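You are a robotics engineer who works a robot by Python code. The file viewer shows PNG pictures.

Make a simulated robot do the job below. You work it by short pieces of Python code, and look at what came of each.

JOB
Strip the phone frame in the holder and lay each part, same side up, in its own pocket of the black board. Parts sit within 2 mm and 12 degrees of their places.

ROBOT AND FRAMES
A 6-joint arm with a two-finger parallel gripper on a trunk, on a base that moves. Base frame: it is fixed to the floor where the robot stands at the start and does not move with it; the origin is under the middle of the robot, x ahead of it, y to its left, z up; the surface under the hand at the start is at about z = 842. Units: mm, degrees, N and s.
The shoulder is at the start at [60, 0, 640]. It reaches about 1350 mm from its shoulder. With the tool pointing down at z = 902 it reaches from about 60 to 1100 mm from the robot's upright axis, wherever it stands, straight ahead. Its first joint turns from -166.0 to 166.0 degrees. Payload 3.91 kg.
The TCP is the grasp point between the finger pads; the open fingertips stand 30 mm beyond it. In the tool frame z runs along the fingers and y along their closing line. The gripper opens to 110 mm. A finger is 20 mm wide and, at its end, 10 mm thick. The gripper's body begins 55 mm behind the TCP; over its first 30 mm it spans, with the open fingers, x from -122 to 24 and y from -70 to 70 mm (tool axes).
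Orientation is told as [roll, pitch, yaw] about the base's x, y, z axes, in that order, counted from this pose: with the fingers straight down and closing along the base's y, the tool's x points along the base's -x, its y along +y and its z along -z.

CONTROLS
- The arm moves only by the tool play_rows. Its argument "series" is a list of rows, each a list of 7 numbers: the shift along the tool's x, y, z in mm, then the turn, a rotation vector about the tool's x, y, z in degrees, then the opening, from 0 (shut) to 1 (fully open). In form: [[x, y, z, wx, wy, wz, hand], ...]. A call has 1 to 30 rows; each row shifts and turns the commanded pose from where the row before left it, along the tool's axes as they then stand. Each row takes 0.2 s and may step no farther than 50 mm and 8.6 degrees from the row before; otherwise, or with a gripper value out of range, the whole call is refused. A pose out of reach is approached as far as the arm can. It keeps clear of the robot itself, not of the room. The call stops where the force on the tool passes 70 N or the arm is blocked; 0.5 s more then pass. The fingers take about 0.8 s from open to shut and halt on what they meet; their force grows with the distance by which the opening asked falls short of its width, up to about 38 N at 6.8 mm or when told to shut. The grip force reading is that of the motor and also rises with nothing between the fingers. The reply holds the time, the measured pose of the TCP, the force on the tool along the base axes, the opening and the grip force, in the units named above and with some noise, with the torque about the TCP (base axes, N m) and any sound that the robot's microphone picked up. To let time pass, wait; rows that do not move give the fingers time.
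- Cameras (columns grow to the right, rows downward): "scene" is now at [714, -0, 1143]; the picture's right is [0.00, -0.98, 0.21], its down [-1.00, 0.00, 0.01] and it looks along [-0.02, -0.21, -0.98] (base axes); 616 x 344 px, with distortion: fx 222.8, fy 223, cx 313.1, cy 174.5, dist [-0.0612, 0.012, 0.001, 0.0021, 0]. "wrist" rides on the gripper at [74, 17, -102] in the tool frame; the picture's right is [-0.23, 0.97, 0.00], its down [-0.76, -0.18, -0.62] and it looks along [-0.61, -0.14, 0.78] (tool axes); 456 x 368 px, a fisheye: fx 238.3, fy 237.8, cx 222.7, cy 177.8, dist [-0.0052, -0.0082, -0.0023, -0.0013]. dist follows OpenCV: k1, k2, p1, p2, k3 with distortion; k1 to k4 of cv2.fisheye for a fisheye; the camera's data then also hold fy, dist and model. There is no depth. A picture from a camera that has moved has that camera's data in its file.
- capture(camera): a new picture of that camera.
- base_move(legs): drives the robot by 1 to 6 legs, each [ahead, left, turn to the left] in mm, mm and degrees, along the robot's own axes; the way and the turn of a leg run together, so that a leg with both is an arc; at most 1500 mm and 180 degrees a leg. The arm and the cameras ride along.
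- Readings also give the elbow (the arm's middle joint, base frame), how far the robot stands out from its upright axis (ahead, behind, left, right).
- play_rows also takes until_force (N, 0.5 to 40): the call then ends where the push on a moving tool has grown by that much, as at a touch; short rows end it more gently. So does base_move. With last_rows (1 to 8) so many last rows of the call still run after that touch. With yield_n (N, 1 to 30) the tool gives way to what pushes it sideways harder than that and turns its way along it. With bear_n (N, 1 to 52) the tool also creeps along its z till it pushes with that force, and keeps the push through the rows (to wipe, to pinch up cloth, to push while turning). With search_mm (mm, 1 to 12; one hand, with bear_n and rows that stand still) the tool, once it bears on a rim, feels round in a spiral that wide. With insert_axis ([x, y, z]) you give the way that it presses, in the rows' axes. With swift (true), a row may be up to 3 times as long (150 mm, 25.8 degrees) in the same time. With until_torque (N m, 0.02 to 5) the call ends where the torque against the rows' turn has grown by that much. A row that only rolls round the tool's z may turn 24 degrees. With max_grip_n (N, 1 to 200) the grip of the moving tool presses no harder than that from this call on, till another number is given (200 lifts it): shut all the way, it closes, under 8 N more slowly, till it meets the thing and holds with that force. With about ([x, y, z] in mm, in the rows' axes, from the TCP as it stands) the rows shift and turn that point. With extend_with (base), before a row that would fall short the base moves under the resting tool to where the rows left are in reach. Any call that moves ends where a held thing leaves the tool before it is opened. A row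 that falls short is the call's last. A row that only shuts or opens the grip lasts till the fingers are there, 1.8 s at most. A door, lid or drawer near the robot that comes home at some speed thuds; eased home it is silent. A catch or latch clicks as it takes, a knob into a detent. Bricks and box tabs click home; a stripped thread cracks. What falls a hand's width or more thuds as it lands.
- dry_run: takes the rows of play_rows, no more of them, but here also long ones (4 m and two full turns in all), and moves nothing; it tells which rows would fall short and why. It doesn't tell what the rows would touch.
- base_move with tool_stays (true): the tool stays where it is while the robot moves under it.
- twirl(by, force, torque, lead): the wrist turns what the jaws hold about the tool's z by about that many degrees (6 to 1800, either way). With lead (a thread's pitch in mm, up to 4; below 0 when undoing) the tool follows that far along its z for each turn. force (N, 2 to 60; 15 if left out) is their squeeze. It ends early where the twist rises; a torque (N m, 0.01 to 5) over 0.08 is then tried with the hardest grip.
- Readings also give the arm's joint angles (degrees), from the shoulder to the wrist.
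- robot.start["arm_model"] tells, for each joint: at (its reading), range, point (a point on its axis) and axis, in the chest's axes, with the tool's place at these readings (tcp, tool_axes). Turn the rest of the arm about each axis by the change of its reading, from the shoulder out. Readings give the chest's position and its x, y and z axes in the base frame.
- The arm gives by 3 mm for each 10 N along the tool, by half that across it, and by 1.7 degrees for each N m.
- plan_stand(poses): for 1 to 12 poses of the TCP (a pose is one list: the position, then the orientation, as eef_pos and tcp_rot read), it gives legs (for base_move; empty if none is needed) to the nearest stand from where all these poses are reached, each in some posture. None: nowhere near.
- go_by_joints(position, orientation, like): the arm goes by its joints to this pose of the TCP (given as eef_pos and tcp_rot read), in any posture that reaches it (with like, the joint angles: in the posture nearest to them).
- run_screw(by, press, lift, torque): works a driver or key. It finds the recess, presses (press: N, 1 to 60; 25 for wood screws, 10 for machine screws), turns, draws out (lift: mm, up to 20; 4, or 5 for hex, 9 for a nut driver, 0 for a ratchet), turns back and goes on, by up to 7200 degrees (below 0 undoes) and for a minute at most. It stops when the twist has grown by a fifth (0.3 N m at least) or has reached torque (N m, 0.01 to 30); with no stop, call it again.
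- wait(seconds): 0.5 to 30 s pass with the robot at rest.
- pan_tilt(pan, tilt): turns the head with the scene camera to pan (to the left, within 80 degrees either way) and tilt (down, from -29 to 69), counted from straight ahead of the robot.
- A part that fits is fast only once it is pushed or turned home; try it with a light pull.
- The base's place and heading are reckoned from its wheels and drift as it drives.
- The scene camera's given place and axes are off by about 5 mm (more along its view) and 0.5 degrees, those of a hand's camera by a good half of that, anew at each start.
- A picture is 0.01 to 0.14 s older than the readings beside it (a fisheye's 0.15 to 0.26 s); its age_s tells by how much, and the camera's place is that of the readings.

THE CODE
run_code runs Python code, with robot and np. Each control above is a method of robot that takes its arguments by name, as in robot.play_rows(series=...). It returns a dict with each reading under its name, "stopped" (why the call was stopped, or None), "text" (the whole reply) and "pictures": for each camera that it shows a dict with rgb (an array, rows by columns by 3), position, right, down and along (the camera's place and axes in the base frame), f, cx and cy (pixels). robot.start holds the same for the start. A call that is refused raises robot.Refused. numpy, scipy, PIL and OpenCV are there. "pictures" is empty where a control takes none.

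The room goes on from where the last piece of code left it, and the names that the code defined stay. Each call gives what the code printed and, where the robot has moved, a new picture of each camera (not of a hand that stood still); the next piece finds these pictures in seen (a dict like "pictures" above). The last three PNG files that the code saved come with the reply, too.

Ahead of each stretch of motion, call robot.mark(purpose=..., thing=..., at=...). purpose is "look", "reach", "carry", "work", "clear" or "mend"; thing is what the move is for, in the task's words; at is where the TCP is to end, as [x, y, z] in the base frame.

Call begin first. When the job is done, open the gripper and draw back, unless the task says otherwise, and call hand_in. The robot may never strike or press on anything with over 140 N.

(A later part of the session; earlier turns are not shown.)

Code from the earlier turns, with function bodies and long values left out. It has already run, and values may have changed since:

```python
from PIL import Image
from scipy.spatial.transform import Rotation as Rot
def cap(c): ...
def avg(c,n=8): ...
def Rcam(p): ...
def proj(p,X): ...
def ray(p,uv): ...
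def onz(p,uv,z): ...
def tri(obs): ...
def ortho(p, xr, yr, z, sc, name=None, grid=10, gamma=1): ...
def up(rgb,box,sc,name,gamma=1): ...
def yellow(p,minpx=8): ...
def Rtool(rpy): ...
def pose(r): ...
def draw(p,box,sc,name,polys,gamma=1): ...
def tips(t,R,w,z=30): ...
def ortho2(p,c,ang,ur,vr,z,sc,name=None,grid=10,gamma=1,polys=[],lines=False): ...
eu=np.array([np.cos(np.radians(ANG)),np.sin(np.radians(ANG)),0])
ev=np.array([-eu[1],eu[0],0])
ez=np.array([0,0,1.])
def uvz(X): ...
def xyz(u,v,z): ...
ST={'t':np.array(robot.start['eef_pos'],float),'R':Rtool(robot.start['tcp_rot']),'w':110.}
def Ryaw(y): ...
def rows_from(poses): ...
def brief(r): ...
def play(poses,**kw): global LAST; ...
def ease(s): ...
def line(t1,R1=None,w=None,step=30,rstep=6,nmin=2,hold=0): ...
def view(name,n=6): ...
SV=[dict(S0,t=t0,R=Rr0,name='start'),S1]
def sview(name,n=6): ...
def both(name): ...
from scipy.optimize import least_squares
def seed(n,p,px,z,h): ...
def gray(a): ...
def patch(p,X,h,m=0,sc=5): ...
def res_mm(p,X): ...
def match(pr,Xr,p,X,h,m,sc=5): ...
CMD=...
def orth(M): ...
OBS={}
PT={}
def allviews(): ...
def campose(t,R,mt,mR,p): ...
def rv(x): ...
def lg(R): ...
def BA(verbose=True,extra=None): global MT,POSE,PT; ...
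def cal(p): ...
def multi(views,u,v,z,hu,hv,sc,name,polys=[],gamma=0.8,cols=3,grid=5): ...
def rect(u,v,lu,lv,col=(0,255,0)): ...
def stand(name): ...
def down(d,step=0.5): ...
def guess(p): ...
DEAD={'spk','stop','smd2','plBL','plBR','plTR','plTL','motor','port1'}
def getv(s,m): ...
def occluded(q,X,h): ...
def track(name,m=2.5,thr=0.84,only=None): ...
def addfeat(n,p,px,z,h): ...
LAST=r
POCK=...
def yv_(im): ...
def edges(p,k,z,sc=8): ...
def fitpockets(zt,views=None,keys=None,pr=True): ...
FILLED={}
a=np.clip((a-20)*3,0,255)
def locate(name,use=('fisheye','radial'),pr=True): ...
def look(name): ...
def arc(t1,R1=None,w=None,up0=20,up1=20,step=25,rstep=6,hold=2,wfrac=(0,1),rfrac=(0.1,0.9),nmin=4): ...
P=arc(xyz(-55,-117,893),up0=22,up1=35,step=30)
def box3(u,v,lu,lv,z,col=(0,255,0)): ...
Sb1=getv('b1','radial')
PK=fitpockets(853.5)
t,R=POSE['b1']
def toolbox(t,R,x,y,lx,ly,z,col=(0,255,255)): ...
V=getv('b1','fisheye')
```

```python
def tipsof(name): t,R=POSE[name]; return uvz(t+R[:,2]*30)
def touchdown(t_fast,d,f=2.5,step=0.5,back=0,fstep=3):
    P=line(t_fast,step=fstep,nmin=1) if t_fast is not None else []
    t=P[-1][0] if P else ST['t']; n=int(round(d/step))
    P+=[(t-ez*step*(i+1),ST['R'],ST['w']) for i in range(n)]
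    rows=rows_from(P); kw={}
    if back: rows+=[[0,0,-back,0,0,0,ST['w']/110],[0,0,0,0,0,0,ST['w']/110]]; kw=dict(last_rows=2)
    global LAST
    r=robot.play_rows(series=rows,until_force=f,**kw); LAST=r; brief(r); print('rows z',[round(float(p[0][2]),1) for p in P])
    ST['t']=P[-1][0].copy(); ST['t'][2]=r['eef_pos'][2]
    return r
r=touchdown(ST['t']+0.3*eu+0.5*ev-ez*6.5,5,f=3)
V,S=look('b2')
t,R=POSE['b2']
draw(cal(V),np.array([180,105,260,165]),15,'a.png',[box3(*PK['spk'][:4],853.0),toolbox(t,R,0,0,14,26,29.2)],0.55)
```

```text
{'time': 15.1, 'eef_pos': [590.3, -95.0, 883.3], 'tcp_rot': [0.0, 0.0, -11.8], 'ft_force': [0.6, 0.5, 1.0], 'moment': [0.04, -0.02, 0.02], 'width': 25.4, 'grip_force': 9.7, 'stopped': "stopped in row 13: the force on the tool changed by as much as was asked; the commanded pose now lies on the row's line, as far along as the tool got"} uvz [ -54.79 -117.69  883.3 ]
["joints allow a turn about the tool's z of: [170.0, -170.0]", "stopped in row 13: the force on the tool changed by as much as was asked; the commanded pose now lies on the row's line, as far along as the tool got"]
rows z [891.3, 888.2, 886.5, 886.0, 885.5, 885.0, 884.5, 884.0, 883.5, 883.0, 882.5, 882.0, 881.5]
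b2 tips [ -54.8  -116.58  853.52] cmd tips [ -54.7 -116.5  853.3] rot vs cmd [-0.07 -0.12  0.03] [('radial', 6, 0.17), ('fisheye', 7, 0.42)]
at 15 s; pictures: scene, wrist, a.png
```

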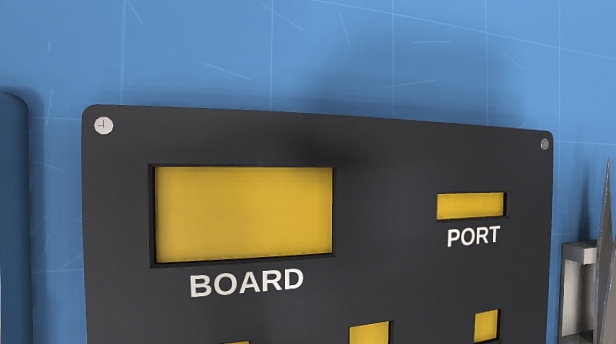

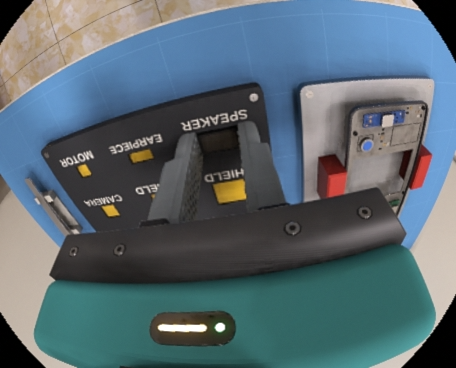

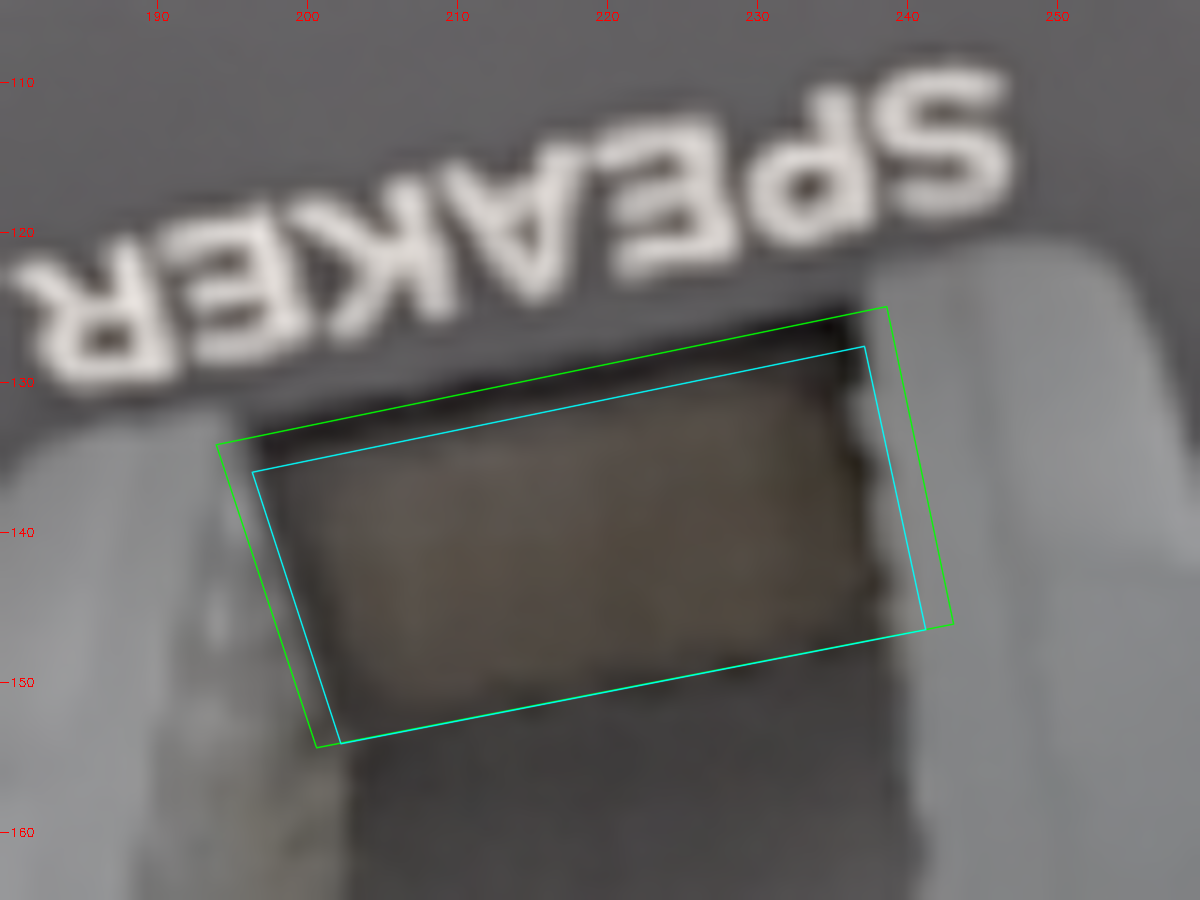

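```python
FILLED['b2']=['spk']
multi([SV[0],SV[1],getv('a2','fisheye'),getv('a3','fisheye'),getv('a6','fisheye'),getv('b1','fisheye')],-53,-12,870.3,20,27,9,'a.png',[rect(-60.6,-10.5,9,34),rect(-42.3,-22.4,10,10)],cols=3,gamma=0.7)
up(getv('b1','fisheye')['rgb'],(330,85,430,175),12,'b.png',0.7)
```

```text
at 15 s; pictures: a.png, b.png
```

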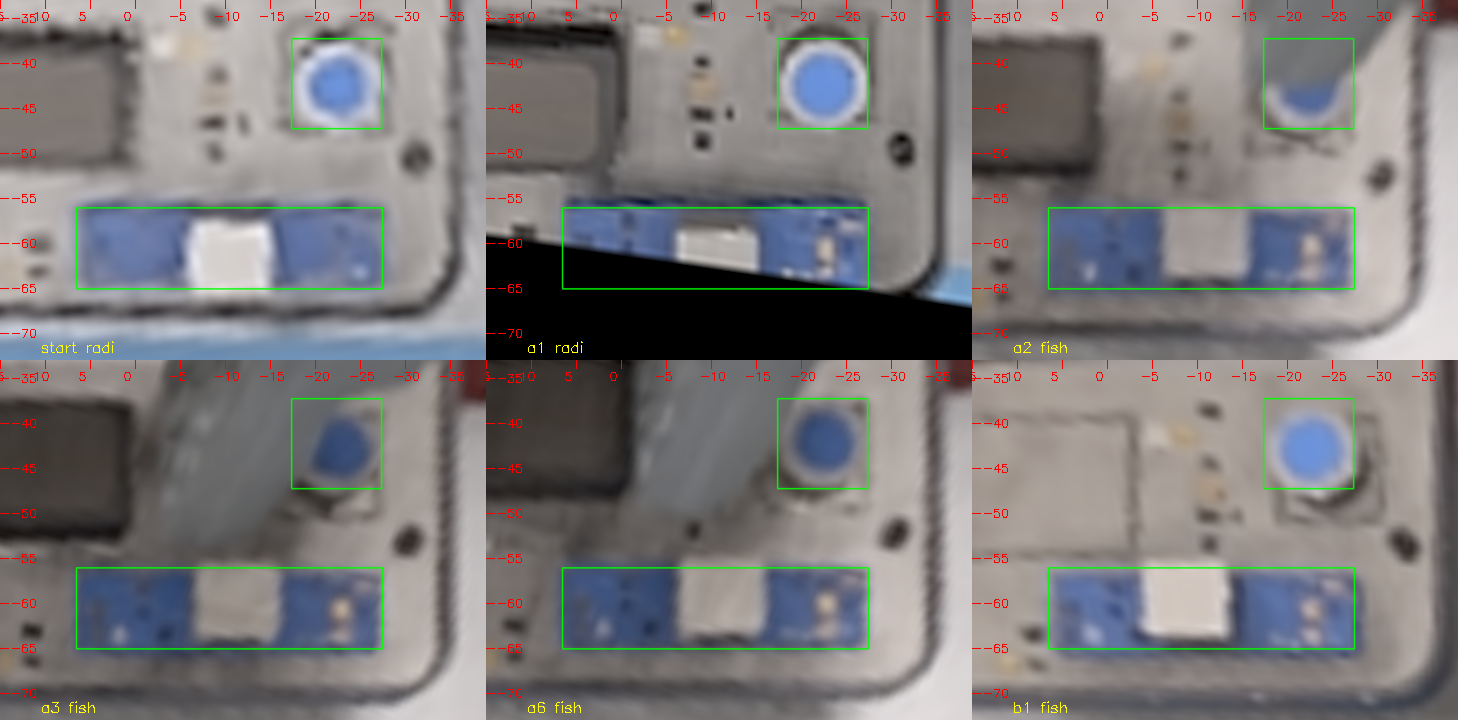

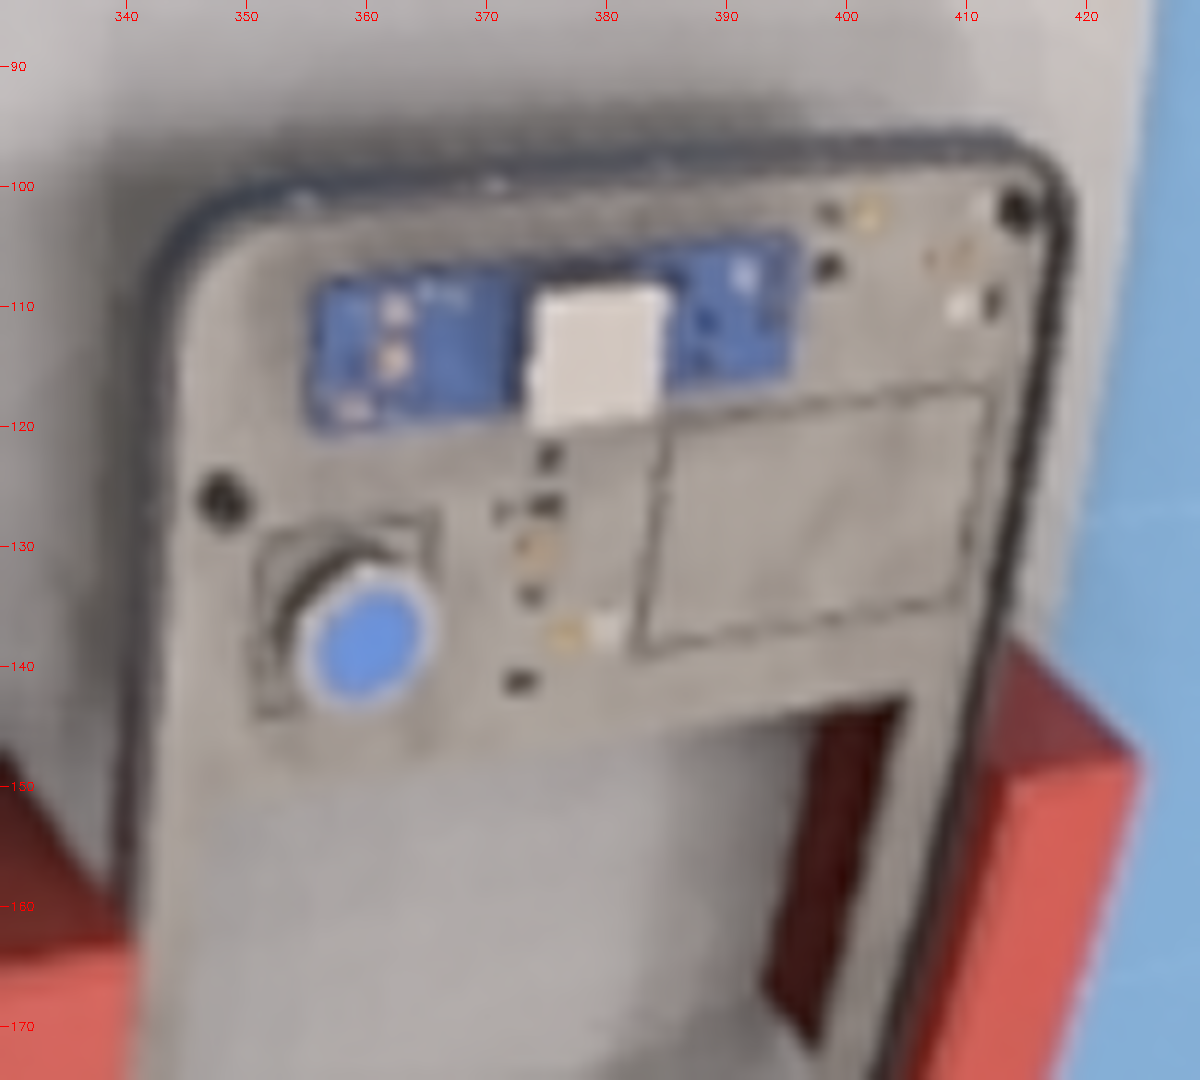

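```python
def L(x): return [float(a) for a in x]
def release(w,thing):
    robot.mark(purpose='clear',thing=thing,at=L(ST['t']))
    return play([(ST['t'],ST['R'],w)])
ST['t']=xyz(-54.7,-116.5,883.3)
release(31,'speaker')
robot.mark(purpose='reach',thing='port',at=L(xyz(-60.7,-10.5,901)))
P=arc(xyz(-60.7,-10.5,906),w=15,up0=55,up1=22,step=30,wfrac=(0.35,0.8))
print(np.array([list(uvz(p[0]))+[p[2]] for p in P]).round(1))
r=play(P)
V,S=look('c1'); FILLED['c1']=['spk']
t,R=POSE['c1']
draw(cal(V),np.array([165,95,285,185]),10,'a.png',tips(t,R,V['w']+1)+[box3(-60.7,-10.5,8,9.3,872.9)],0.7)
multi([V],-55,-116.6,854.3,18,25,14,'b.png',[rect(-54.9,-116.6,14,26)],cols=1,gamma=0.5)
```

```text
{'time': 15.7, 'eef_pos': [591.4, -93.3, 883.5], 'tcp_rot': [0.0, 0.0, -11.8], 'ft_force': [-0.3, 0.1, 0.2], 'moment': [-0.04, 0.02, -0.01], 'width': 31.5, 'grip_force': 0.0, 'stopped': None} uvz [ -54.06 -115.8   883.5 ]
['mean force: [-0.07, 0.21, 0.2]', "joints allow a turn about the tool's z of: [170.0, -170.0]"]
[[ -54.7 -115.8  890.7   31. ]
 [ -55.2 -107.1  907.3   31. ]
 [ -56.5  -84.6  920.    28.2]
 [ -58.1  -56.6  923.7   23.1]
 [ -59.6  -30.8  920.5   18. ]
 [ -60.5  -13.7  912.4   15. ]
 [ -60.7  -10.5  906.    15. ]
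 [ -60.7  -10.5  906.    15. ]
 [ -60.7  -10.5  906.    15. ]]
{'time': 18.2, 'eef_pos': [607.3, 11.9, 907.6], 'tcp_rot': [0.1, 0.1, -11.7], 'ft_force': [-0.8, 0.1, -0.3], 'moment': [-0.03, 0.01, 0.0], 'width': 16.2, 'grip_force': 0.1, 'stopped': None} uvz [-60.01  -9.57 907.6 ]
['mean force: [-0.19, -0.01, 0.11]', "joints allow a turn about the tool's z of: [160.0, -180.0]"]
c1 tips [-60.95  -9.59 876.55] cmd tips [-60.7 -10.5 876. ] rot vs cmd [ 0.08  0.11 -0.07] [('radial', 25, 0.16), ('fisheye', 6, 0.22)]
at 18 s; pictures: scene, wrist, a.png, b.png
```

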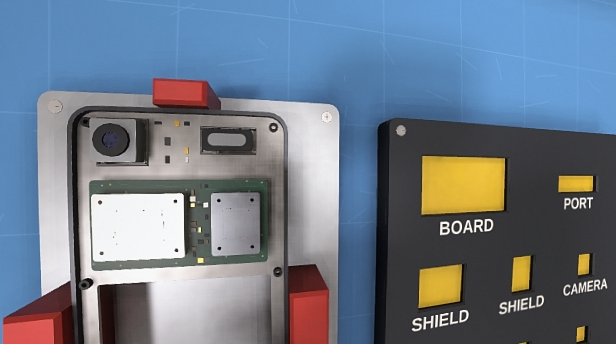

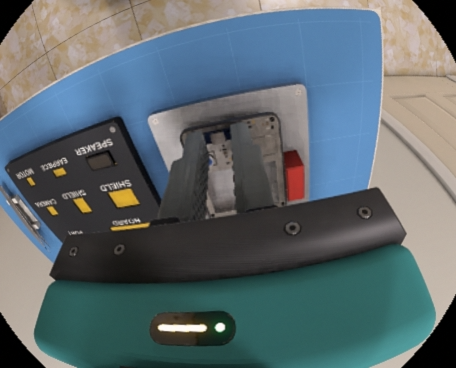

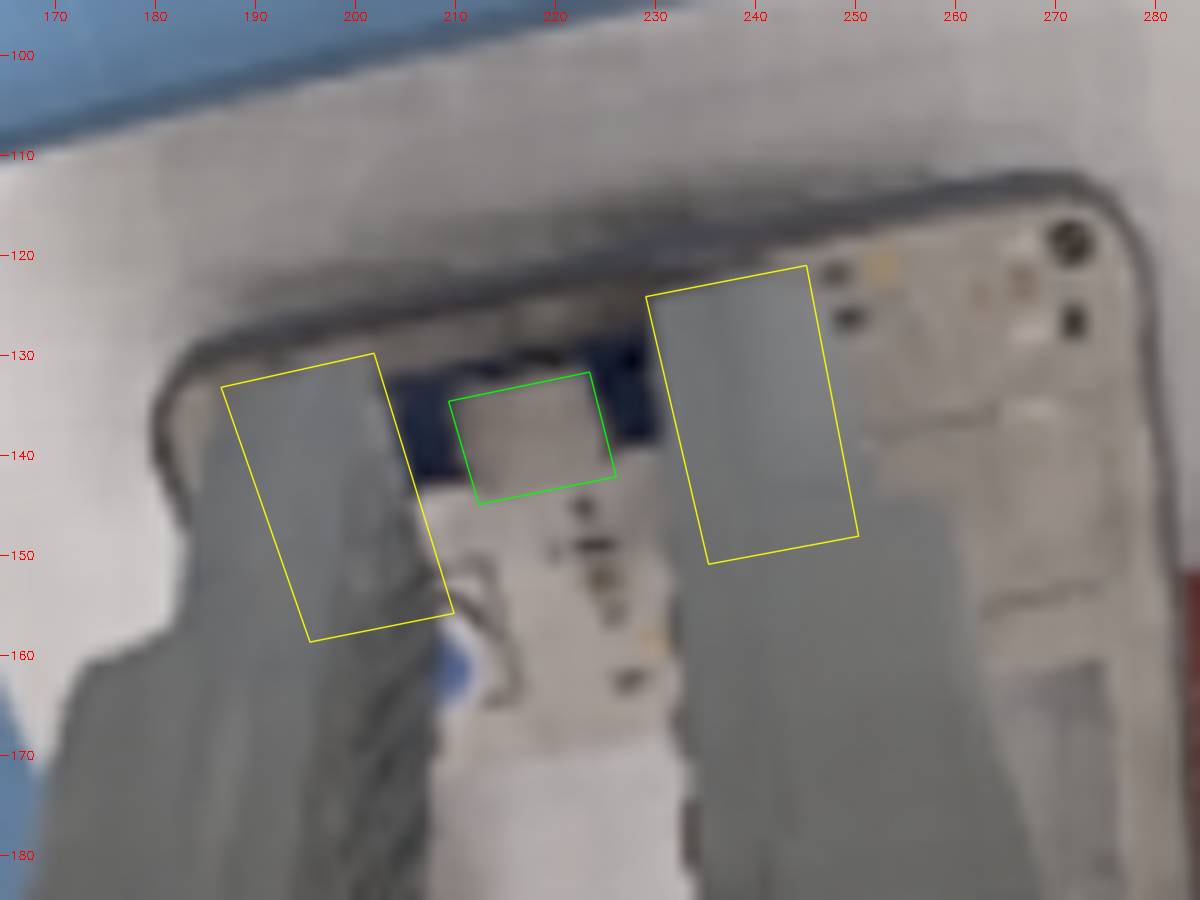

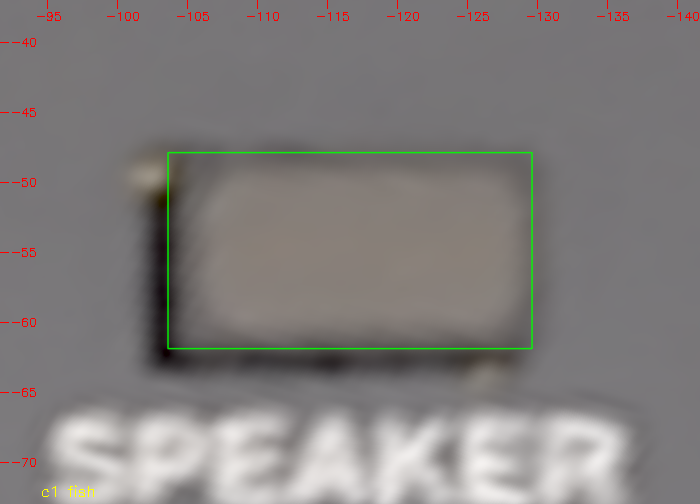

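```python
z0=ST['t'][2]
r=touchdown(ST['t']+0.2*eu-0.8*ev-ez*3.2,4.5,f=2,back=0.4)
V,S=look('c2')
t,R=POSE['c2']
draw(cal(V),np.array([180,105,260,165]),15,'a.png',tips(t,R,V['w']+1)+[box3(-60.7,-10.5,8,9.3,872.9)],0.7)
```

```text
{'time': 21.4, 'eef_pos': [606.6, 10.2, 901.1], 'tcp_rot': [0.1, 0.1, -11.7], 'ft_force': [0.2, 0.1, -0.4], 'moment': [0.03, 0.0, -0.05], 'width': 14.9, 'grip_force': 0.0, 'stopped': None} uvz [-60.35 -11.38 901.1 ]
["joints allow a turn about the tool's z of: [160.0, -180.0]", 'a touch in row 10; it went on from row 12']
rows z [904.4, 902.8, 902.3, 901.8, 901.3, 900.8, 900.3, 899.8, 899.3, 898.8, 898.3]
c2 tips [-60.61 -11.22 870.57] cmd tips [-60.5 -11.3 871.1] rot vs cmd [ 0.06  0.1  -0.09] [('radial', 23, 0.22), ('fisheye', 6, 0.29)]
at 21 s; pictures: scene, wrist, a.png
```

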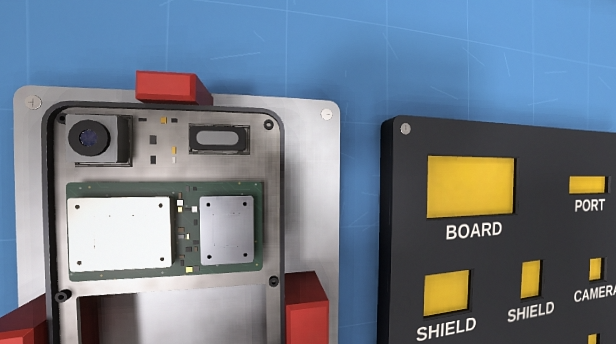

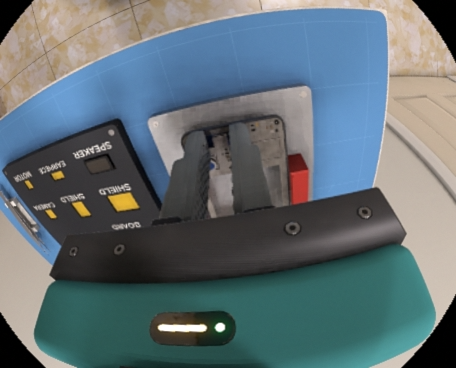

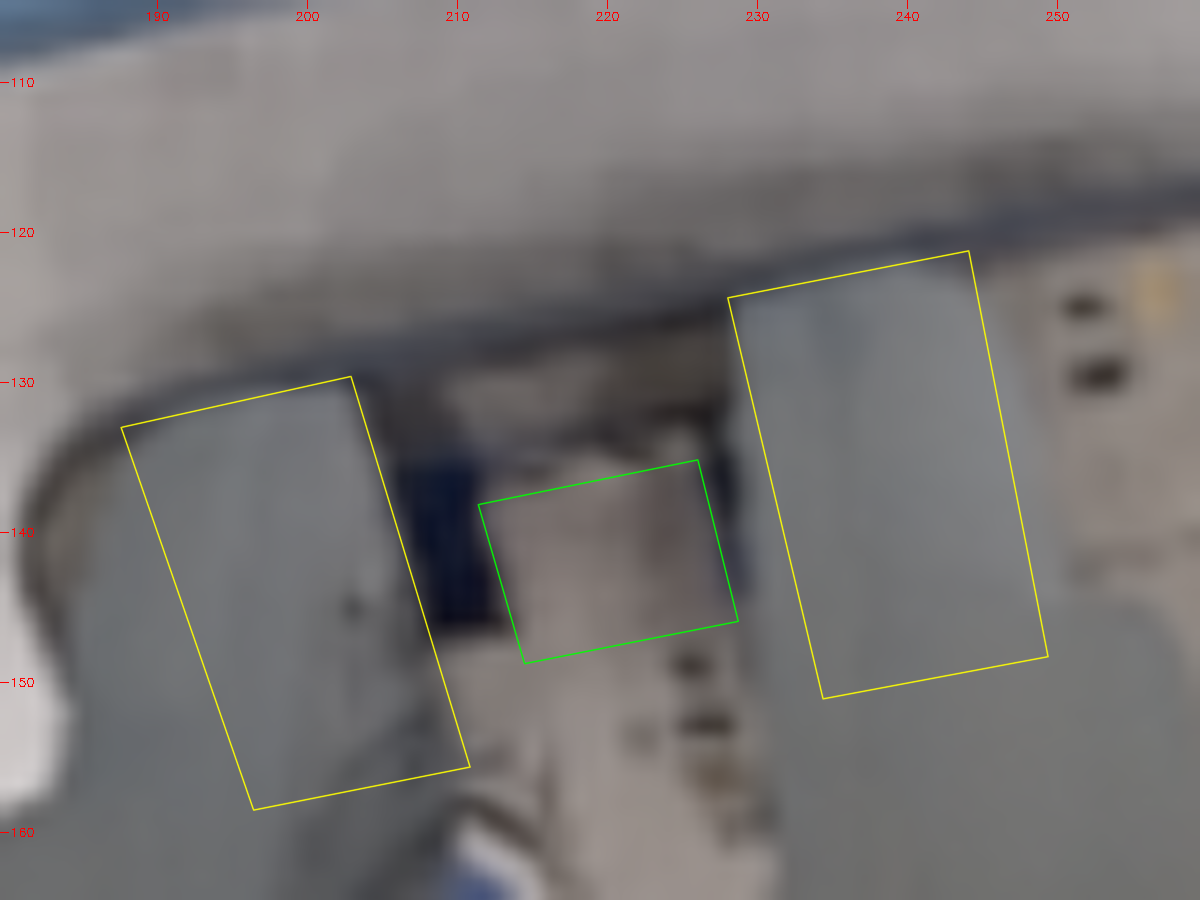

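```python
ST['t']=xyz(-60.5,-11.3,900.6)
t1=xyz(-60.6,-10.55,900.6)
r=play([(t1,ST['R'],ST['w']),(t1,ST['R'],0)],max_grip_n=12)
V,S=look('c3')
if 7<r['width']<11:
    robot.mark(purpose='carry',thing='port',at=L(xyz(43,-216.4,884)))
    r=play(line(ST['t']+ez*10,step=2.5,hold=1))
    V2,S=look('c4')
    Image.fromarray(np.hstack([up(v['rgb'],(180,105,260,165),10,None,0.6) for v in (V,V2)])).save('a.png')
```

```text
{'time': 22.2, 'eef_pos': [606.1, 11.1, 901.0], 'tcp_rot': [0.1, -0.1, -11.7], 'ft_force': [0.5, -0.5, 0.6], 'moment': [-0.01, -0.01, -0.02], 'width': 7.9, 'grip_force': 23.6, 'stopped': None} uvz [-61.02 -10.6  901.  ]
["joints allow a turn about the tool's z of: [160.0, -180.0]"]
c3 tips [-60.76 -10.68 870.95] cmd tips [-60.6  -10.55 870.6 ] rot vs cmd [ 0.03 -0.1  -0.07] [('radial', 24, 0.21), ('fisheye', 6, 0.14)]
{'time': 23.6, 'eef_pos': [607.0, 10.7, 909.7], 'tcp_rot': [0.1, -0.1, -11.7], 'ft_force': [-0.1, 0.5, -0.3], 'moment': [-0.01, 0.0, -0.02], 'width': 7.9, 'grip_force': 23.5, 'stopped': None} uvz [-60.06 -10.81 909.7 ]
["joints allow a turn about the tool's z of: [160.0, -180.0]", 'heard: pop']
c4 tips [-60.8  -10.14 880.17] cmd tips [-60.6  -10.55 880.6 ] rot vs cmd [ 0.02 -0.09 -0.06] [('radial', 26, 0.18), ('fisheye', 6, 0.72)]
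at 24 s; pictures: scene, wrist, a.png
```

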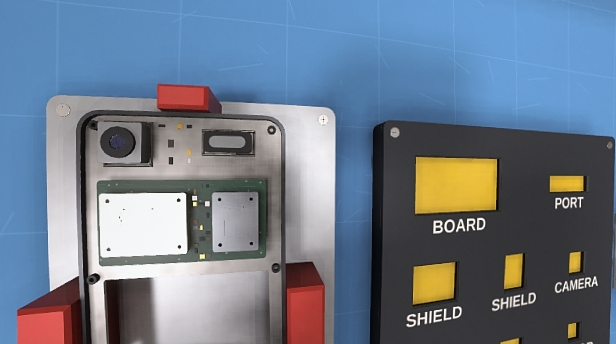

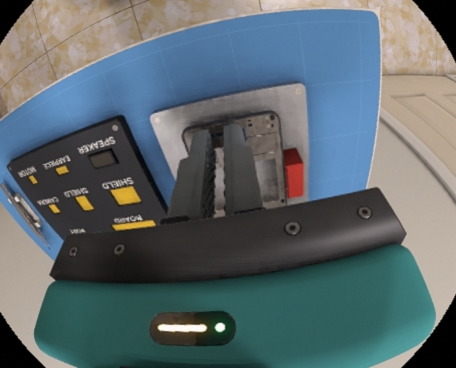

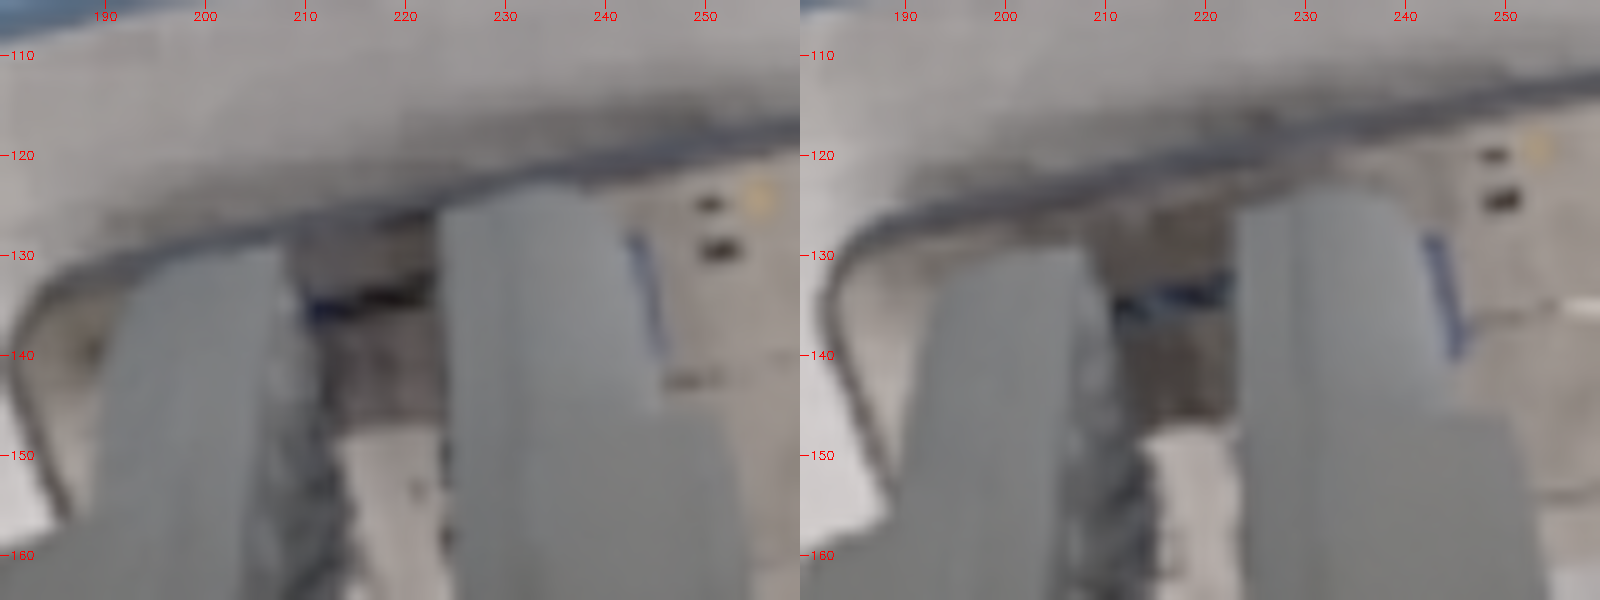

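```python
for k in list(OBS):
    if k[2]=='fisheye' and k[1] in('c4',): del OBS[k]
DEAD|={'portL','portR'}
for n in ('c2','c3','c4'): FILLED[n]=['spk']
P=arc(xyz(43.0,-216.5,891.5),up0=25,up1=35,step=35,hold=3)
r=play(P)
V,S=look('d1'); FILLED['d1']=['spk','port']
t,R=POSE['d1']
draw(cal(V),np.array([165,95,285,185]),10,'a.png',[box3(*PK['port'][:4],853.0),toolbox(t,R,0,0,9,34,30.9)],0.6)
```

```text
{'time': 27.2, 'eef_pos': [664.4, -211.1, 890.8], 'tcp_rot': [0.1, -0.1, -11.7], 'ft_force': [0.6, 0.0, -0.3], 'moment': [0.02, 0.0, 0.0], 'width': 7.9, 'grip_force': 24.1, 'stopped': None} uvz [  41.49 -216.18  890.8 ]
['mean force: [0.17, -0.02, 0.07]', "joints allow a turn about the tool's z of: [180.0, -160.0]"]
d1 tips [  42.63 -216.59  860.98] cmd tips [  43.  -216.5  861.5] rot vs cmd [-0.29 -0.22 -0.14] [('fisheye', 8, 0.21)]
at 27 s; pictures: scene, wrist, a.png
```

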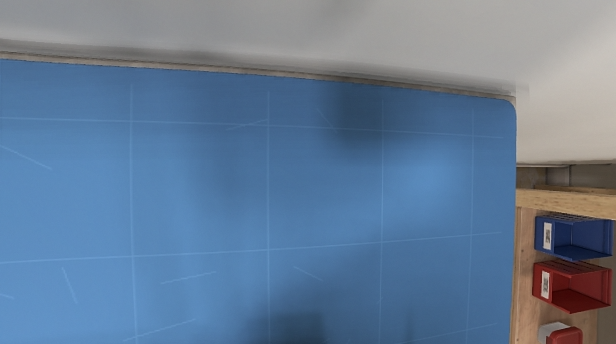

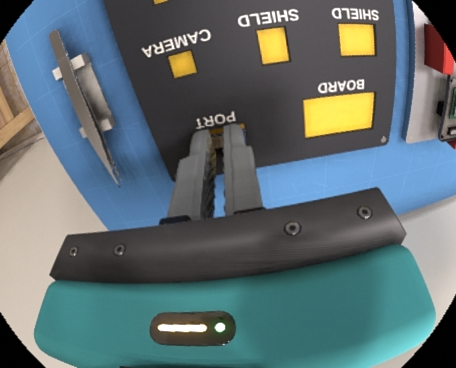

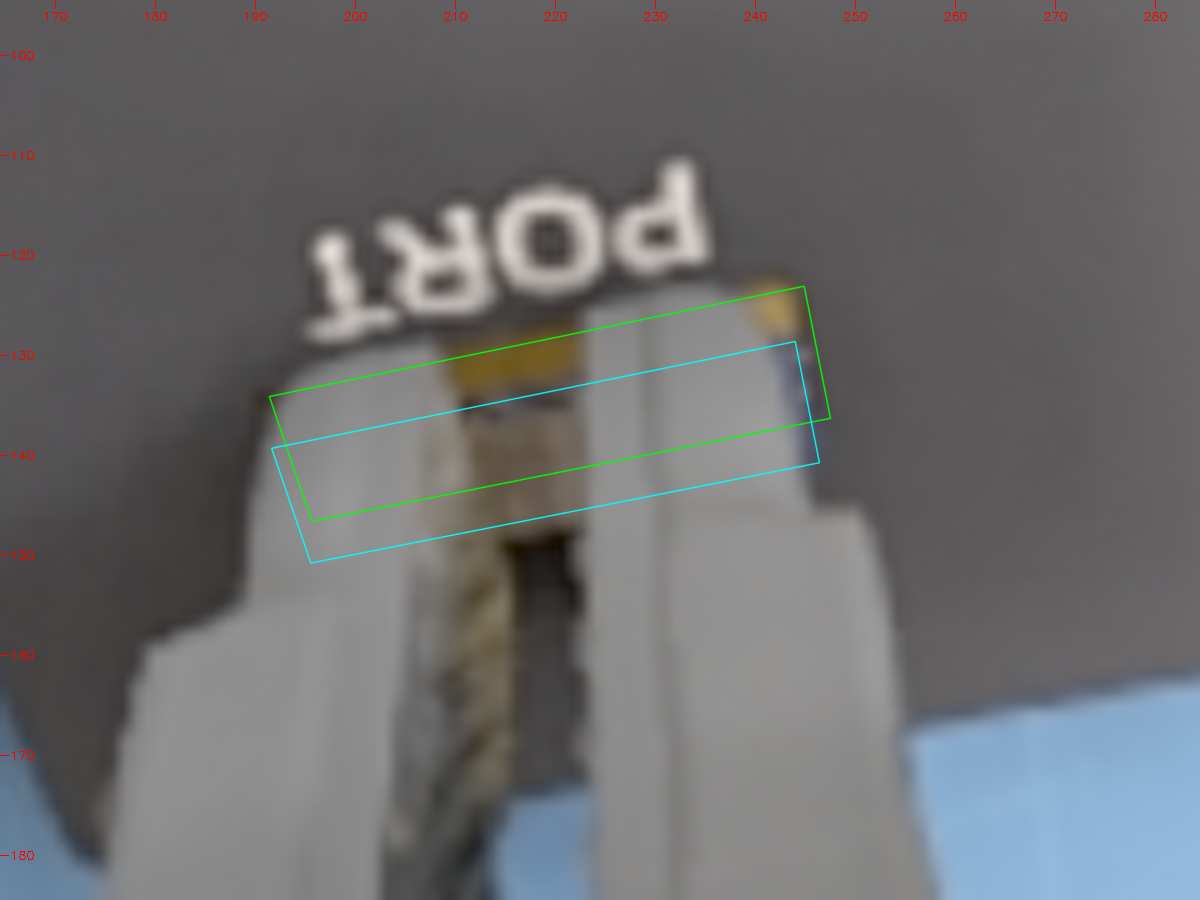

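```python
CMD['d1']=(ST['t'].copy(),ST['R'].copy())
for k in list(OBS):
    if k[2]=='fisheye' and k[1] in('b2','c1'): del OBS[k]
import time; T0=time.time(); BA(1); print(time.time()-T0)
def fitpockets2(zt=852.9):
    data=[]; keys=list(POCK)
    for ki,k in enumerate(keys):
        for p in allviews():
            if k in FILLED.get(p['name'],[]) or p['name'] not in POSE: continue
            if p['model']=='fisheye' and not any(kk[1]==p['name'] and kk[2]=='fisheye' for kk in OBS): continue
            c=cal(p); X=xyz(*POCK[k][:2],zt)
            if (X-c['position'])@c['along']<10 or res_mm(c,X)>1.6: continue
            e=edges(p,k,zt)
            if e is None: continue
            cp=uvz(c['position'])
            for j in range(4): data.append((ki,j,e[j],(e[j]-cp[j//2])/(cp[2]-zt),res_mm(c,X),p['model']=='fisheye'))
    D=np.array(data); ki=D[:,0].astype(int); j=D[:,1].astype(int); sg=np.where(j%2,1,-1); s=D[:,3]*sg
    def fun(x):
        E=x[:32].reshape(8,4)[ki,j]; d,dc,ch,b1,b2=x[32:]
        off=np.minimum(np.minimum(-s*d,-s*dc),ch)   # seen edge, outward positive
        off=np.where(s>0,-s*d,np.minimum(-s*dc,ch))
        pred=E+sg*(off+np.where(D[:,5]>0,b2,b1)*D[:,4])
        return np.r_[(pred-D[:,2])/D[:,4],(dc-.9)*1,(ch-.8)*1,b1*2,b2*2]
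    x0=np.r_[np.array([[PK[k][0]-PK[k][2]/2,PK[k][0]+PK[k][2]/2,PK[k][1]-PK[k][3]/2,PK[k][1]+PK[k][3]/2] for k in keys]).ravel(),2.3,.9,.8,0,0]
    sol=least_squares(fun,x0,loss='soft_l1',f_scale=.2); x=sol.x; print('depth, bevel',x[32:].round(2),'rms px',np.std(sol.fun).round(2))
    res={}
    for i,k in enumerate(keys):
        e=x[4*i:4*i+4]; res[k]=((e[0]+e[1])/2,(e[2]+e[3])/2,e[1]-e[0],e[3]-e[2]); print(k,np.round(res[k],2),(ki==i).sum()//4)
    return res
PK=fitpockets2()
print(tipsof('d1'),{f:uvz(PT[f]).round(2).tolist() for f in PT if f[0]=='t' or f[0]=='b'})
```

```text
mount w [0.01 0.43 0.32 0.37 0.29 0.33] [0.41 0.27 0.55 0.08 0.12 0.08]
mount s [-1.9  -1.25 -2.15 -0.05 -0.15  0.04] [0.43 0.27 0.58 0.08 0.12 0.08]
cmd off [-0.14  0.06  0.23]
start [ 0.46  0.62  0.07  0.09 -0.01 -0.02] vs cmd [ 0.36 -0.48 -0.63] [-0.01  0.09 -0.02]
a1 [-0.05  0.33  0.38  0.05 -0.06  0.03] vs cmd [-0.15  0.36  0.68] [-0.03  0.06  0.03]
a2 [-0.38 -0.48 -0.31 -0.13  0.13 -0.03] vs cmd [-0.17  0.21  0.09] [ 0.2  -0.24  0.07]
a3 [-0.38  0.51 -0.29  0.01  0.17  0.05] vs cmd [-0.07  0.19  0.81] [ 0.27 -0.09  0.05]
a4 [ 0.57 -0.77  0.05 -0.12  0.06 -0.16] vs cmd  
a5 [ 0.55 -0.68  0.15  0.11  0.02 -0.1 ] vs cmd [-0.14  0.09  0.9 ] [0.21 0.   0.  ]
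a6 [-0.58 -1.06  0.87  0.15  0.04 -0.08] vs cmd  
b1 [ 0.15 -0.19  0.27 -0.02  0.07 -0.01] vs cmd [-0.19 -0.01  0.27] [-0.02  0.07 -0.01]
b2 [ 0.23  1.11  0.59 -0.03  0.01  0.01] vs cmd  
c1 [-0.79 -0.01 -0.79  0.03  0.1  -0.15] vs cmd  
c2 [-0.12  0.05 -0.29 -0.    0.07 -0.17] vs cmd  
c3 [ 0.23 -0.25  0.12 -0.01  0.04 -0.16] vs cmd  
c4 [-0.57  0.67  0.67 -0.02  0.07 -0.15] vs cmd  
d1 [ 0.76 -0.56  0.24 -0.14  0.08 -0.18] vs cmd [-0.65  0.06 -0.46] [-0.06 -0.04 -0.08]
('start', 'radial') 32 rms 0.10 []
('a1', 'radial') 33 rms 0.13 []
('a2', 'radial') 28 rms 0.11 []
('start', 'fisheye') 17 rms 0.20 []
('a1', 'fisheye') 19 rms 0.30 []
('a2', 'fisheye') 16 rms 0.31 []
('a3', 'radial') 23 rms 0.06 []
('a3', 'fisheye') 9 rms 0.08 []
('a4', 'radial') 21 rms 0.07 []
('a5', 'radial') 23 rms 0.08 []
('a5', 'fisheye') 9 rms 0.14 []
('a6', 'radial') 24 rms 0.05 []
('b1', 'radial') 6 rms 0.08 []
('b1', 'fisheye') 8 rms 0.08 []
('b2', 'radial') 6 rms 0.04 []
('c1', 'radial') 25 rms 0.04 []
('c2', 'radial') 23 rms 0.08 []
('c2', 'fisheye') 6 rms 0.22 []
('c3', 'radial') 24 rms 0.07 []
('c3', 'fisheye') 6 rms 0.07 []
('c4', 'radial') 26 rms 0.07 []
('d1', 'fisheye') 8 rms 0.23 [('scR', [-0.8, -0.3])]
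28.701013565063477
depth, bevel [ 1.66 -0.01  0.8   0.07  0.2 ] rms px 0.21
board [  42.9  -131.02   28.79   54.95] 14
port [  42.57 -217.3     9.93   34.88] 8
sh1 [  -8.95 -116.71   20.88   27.08] 15
sh2 [  -9.18 -172.82   20.86   15.86] 11
cam [  -9.43 -226.99   13.97   13.77] 9
spk [ -55.1  -116.46   14.87   27.1 ] 6
ear [ -54.97 -172.43    8.22   17.01] 1
mot [ -55.46 -226.52   11.02   11.31] 2
[  42.37399437 -216.60634737  861.04441364] {'bTL': [69.1, -90.98, 853.76], 'bTR': [68.75, -254.97, 853.88], 'bBL': [-78.94, -90.55, 853.17], 'bBR': [-79.51, -254.26, 853.4], 'tBOARD': [21.43, -130.44, 853.61], 'tPORT': [30.88, -216.38, 853.72], 'tSH1': [-26.52, -116.55, 853.37], 'tSH2': [-26.8, -172.14, 853.49], 'tCAM': [-23.32, -226.13, 853.63], 'tSPK': [-69.7, -116.35, 853.12], 'tEAR': [-66.25, -172.46, 853.18], 'tMOT': [-67.78, -226.35, 853.25], 'tB': [21.41, -116.85, 853.58], 'tD': [21.18, -144.35, 853.61]}
at 27 s; pictures: none, as the robot has not moved
```

```python
r=touchdown(xyz(42.9,-216.9,888),6,f=3)
V,S=look('d2'); FILLED['d2']=['spk','port']
t,R=POSE['d2']
draw(cal(V),np.array([180,105,260,165]),15,'a.png',[box3(*PK['port'][:4],853.0),toolbox(t,R,0,0,9,34,30.9)],0.6)
```

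```text
{'time': 30.5, 'eef_pos': [665.8, -211.8, 883.3], 'tcp_rot': [0.2, -0.1, -11.8], 'ft_force': [1.0, 1.5, 1.5], 'moment': [0.04, 0.02, -0.03], 'width': 7.9, 'grip_force': 23.9, 'stopped': "stopped in row 14: the force on the tool changed by as much as was asked; the commanded pose now lies on the row's line, as far along as the tool got"} uvz [  43.   -216.58  883.3 ]
["joints allow a turn about the tool's z of: [180.0, -160.0]", "stopped in row 14: the force on the tool changed by as much as was asked; the commanded pose now lies on the row's line, as far along as the tool got"]
rows z [889.8, 888.0, 887.5, 887.0, 886.5, 886.0, 885.5, 885.0, 884.5, 884.0, 883.5, 883.0, 882.5, 882.0]
d2 tips [  43.08 -216.66  853.63] cmd tips [  42.9 -216.9  853.3] rot vs cmd [ 0.09 -0.05 -0.09] [('fisheye', 7, 0.11)]
at 31 s; pictures: scene, wrist, a.png
```

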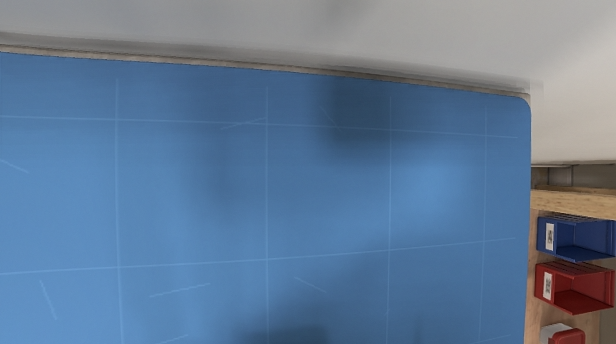

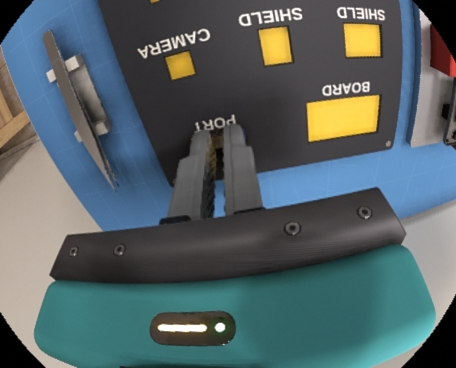

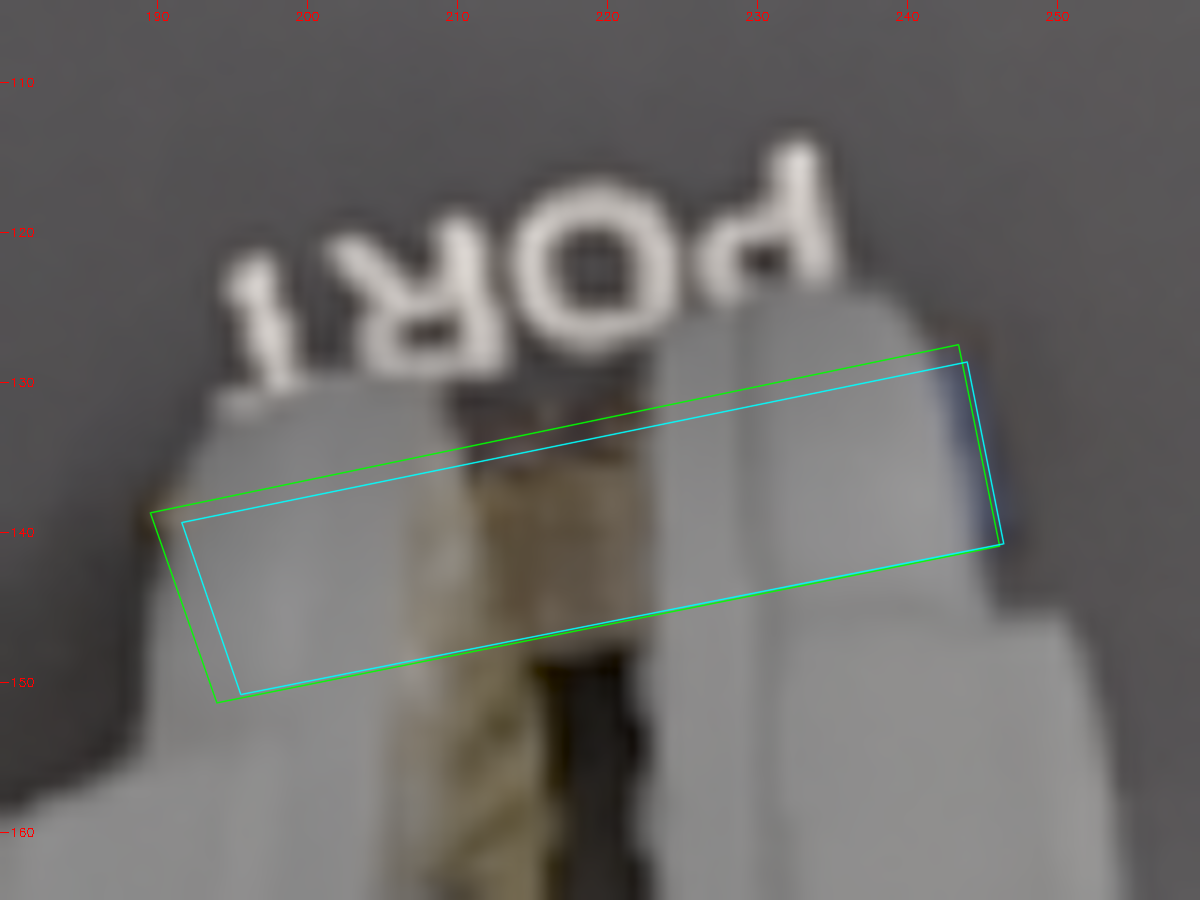

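```python
va,vb=getv('a5','radial'),getv('c3','radial')
print(uvz(cal(va)['position']),uvz(cal(vb)['position']))
def zscan(pa,pb,u,v,hu,hv,zs=np.arange(864,876,.1)):
    sc=[]
    for z in zs:
        A,_=patch(cal(pa),xyz(u,v,z),(hu,hv),0,8); B,_=patch(cal(pb),xyz(u,v,z),(hu,hv),0,8)
        A=gray(A);B=gray(B); sc.append(np.corrcoef(A.ravel(),B.ravel())[0,1])
    return round(float(zs[np.argmax(sc)]),2),round(max(sc),2)
for n,a in [('lens',(59.5,16.2,5.6,5.6)),('lens centre',(59.5,16.2,3,3)),('cam corner',(65.6,22,1.3,1.3)),('ear',(60.5,-16.8,2.8,7)),('smd',(57,2.5,4,2)),('pcb via',(46,19,1,2.5)),('pcb via2',(46.8,-26,1,4)),('s1',(41.1,19.3,1.3,1.3)),('s2',(41.1,-25,1.3,1.3)),('stop',(77,-2.5,2,9)),('rim',(70.9,-20,.7,6)),('rimL',(45,31.3,6,.7))]:
    print(n,zscan(va,vb,*a),zscan(getv('a3','radial'),getv('c2','radial'),*a))
multi([va,vb],62,-2,871.5,18,36,20,'a.png',[],cols=1,gamma=.8,grid=2)
multi([va,vb],34,-3,873,17,34,20,'b.png',[rect(33.6,8.6,20,26),rect(33.55,-19.85,20,15)],cols=1,gamma=1.2,grid=2)
```

```text
[ 66.77816156  -7.12271066 939.84189778] [ 50.08468224 -31.03335539 941.3682    ]
lens (872.8, np.float64(0.91)) (872.9, np.float64(0.9))
lens centre (875.9, np.float64(0.41)) (875.9, np.float64(0.41))
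cam corner (872.1, np.float64(0.8)) (872.1, np.float64(0.79))
ear (871.2, np.float64(0.97)) (871.1, np.float64(0.97))
smd (867.3, np.float64(0.94)) (867.3, np.float64(0.95))
pcb via (870.4, np.float64(0.88)) (870.4, np.float64(0.86))
pcb via2 (870.0, np.float64(0.65)) (870.1, np.float64(0.5))
s1 (873.2, np.float64(0.98)) (873.3, np.float64(0.97))
s2 (873.4, np.float64(0.96)) (873.3, np.float64(0.97))
stop (864.0, np.float64(0.54)) (864.0, np.float64(0.51))
rim (875.3, np.float64(0.92)) (875.6, np.float64(0.93))
rimL (868.7, np.float64(0.96)) (868.8, np.float64(0.96))
at 31 s; pictures: a.png, b.png
```

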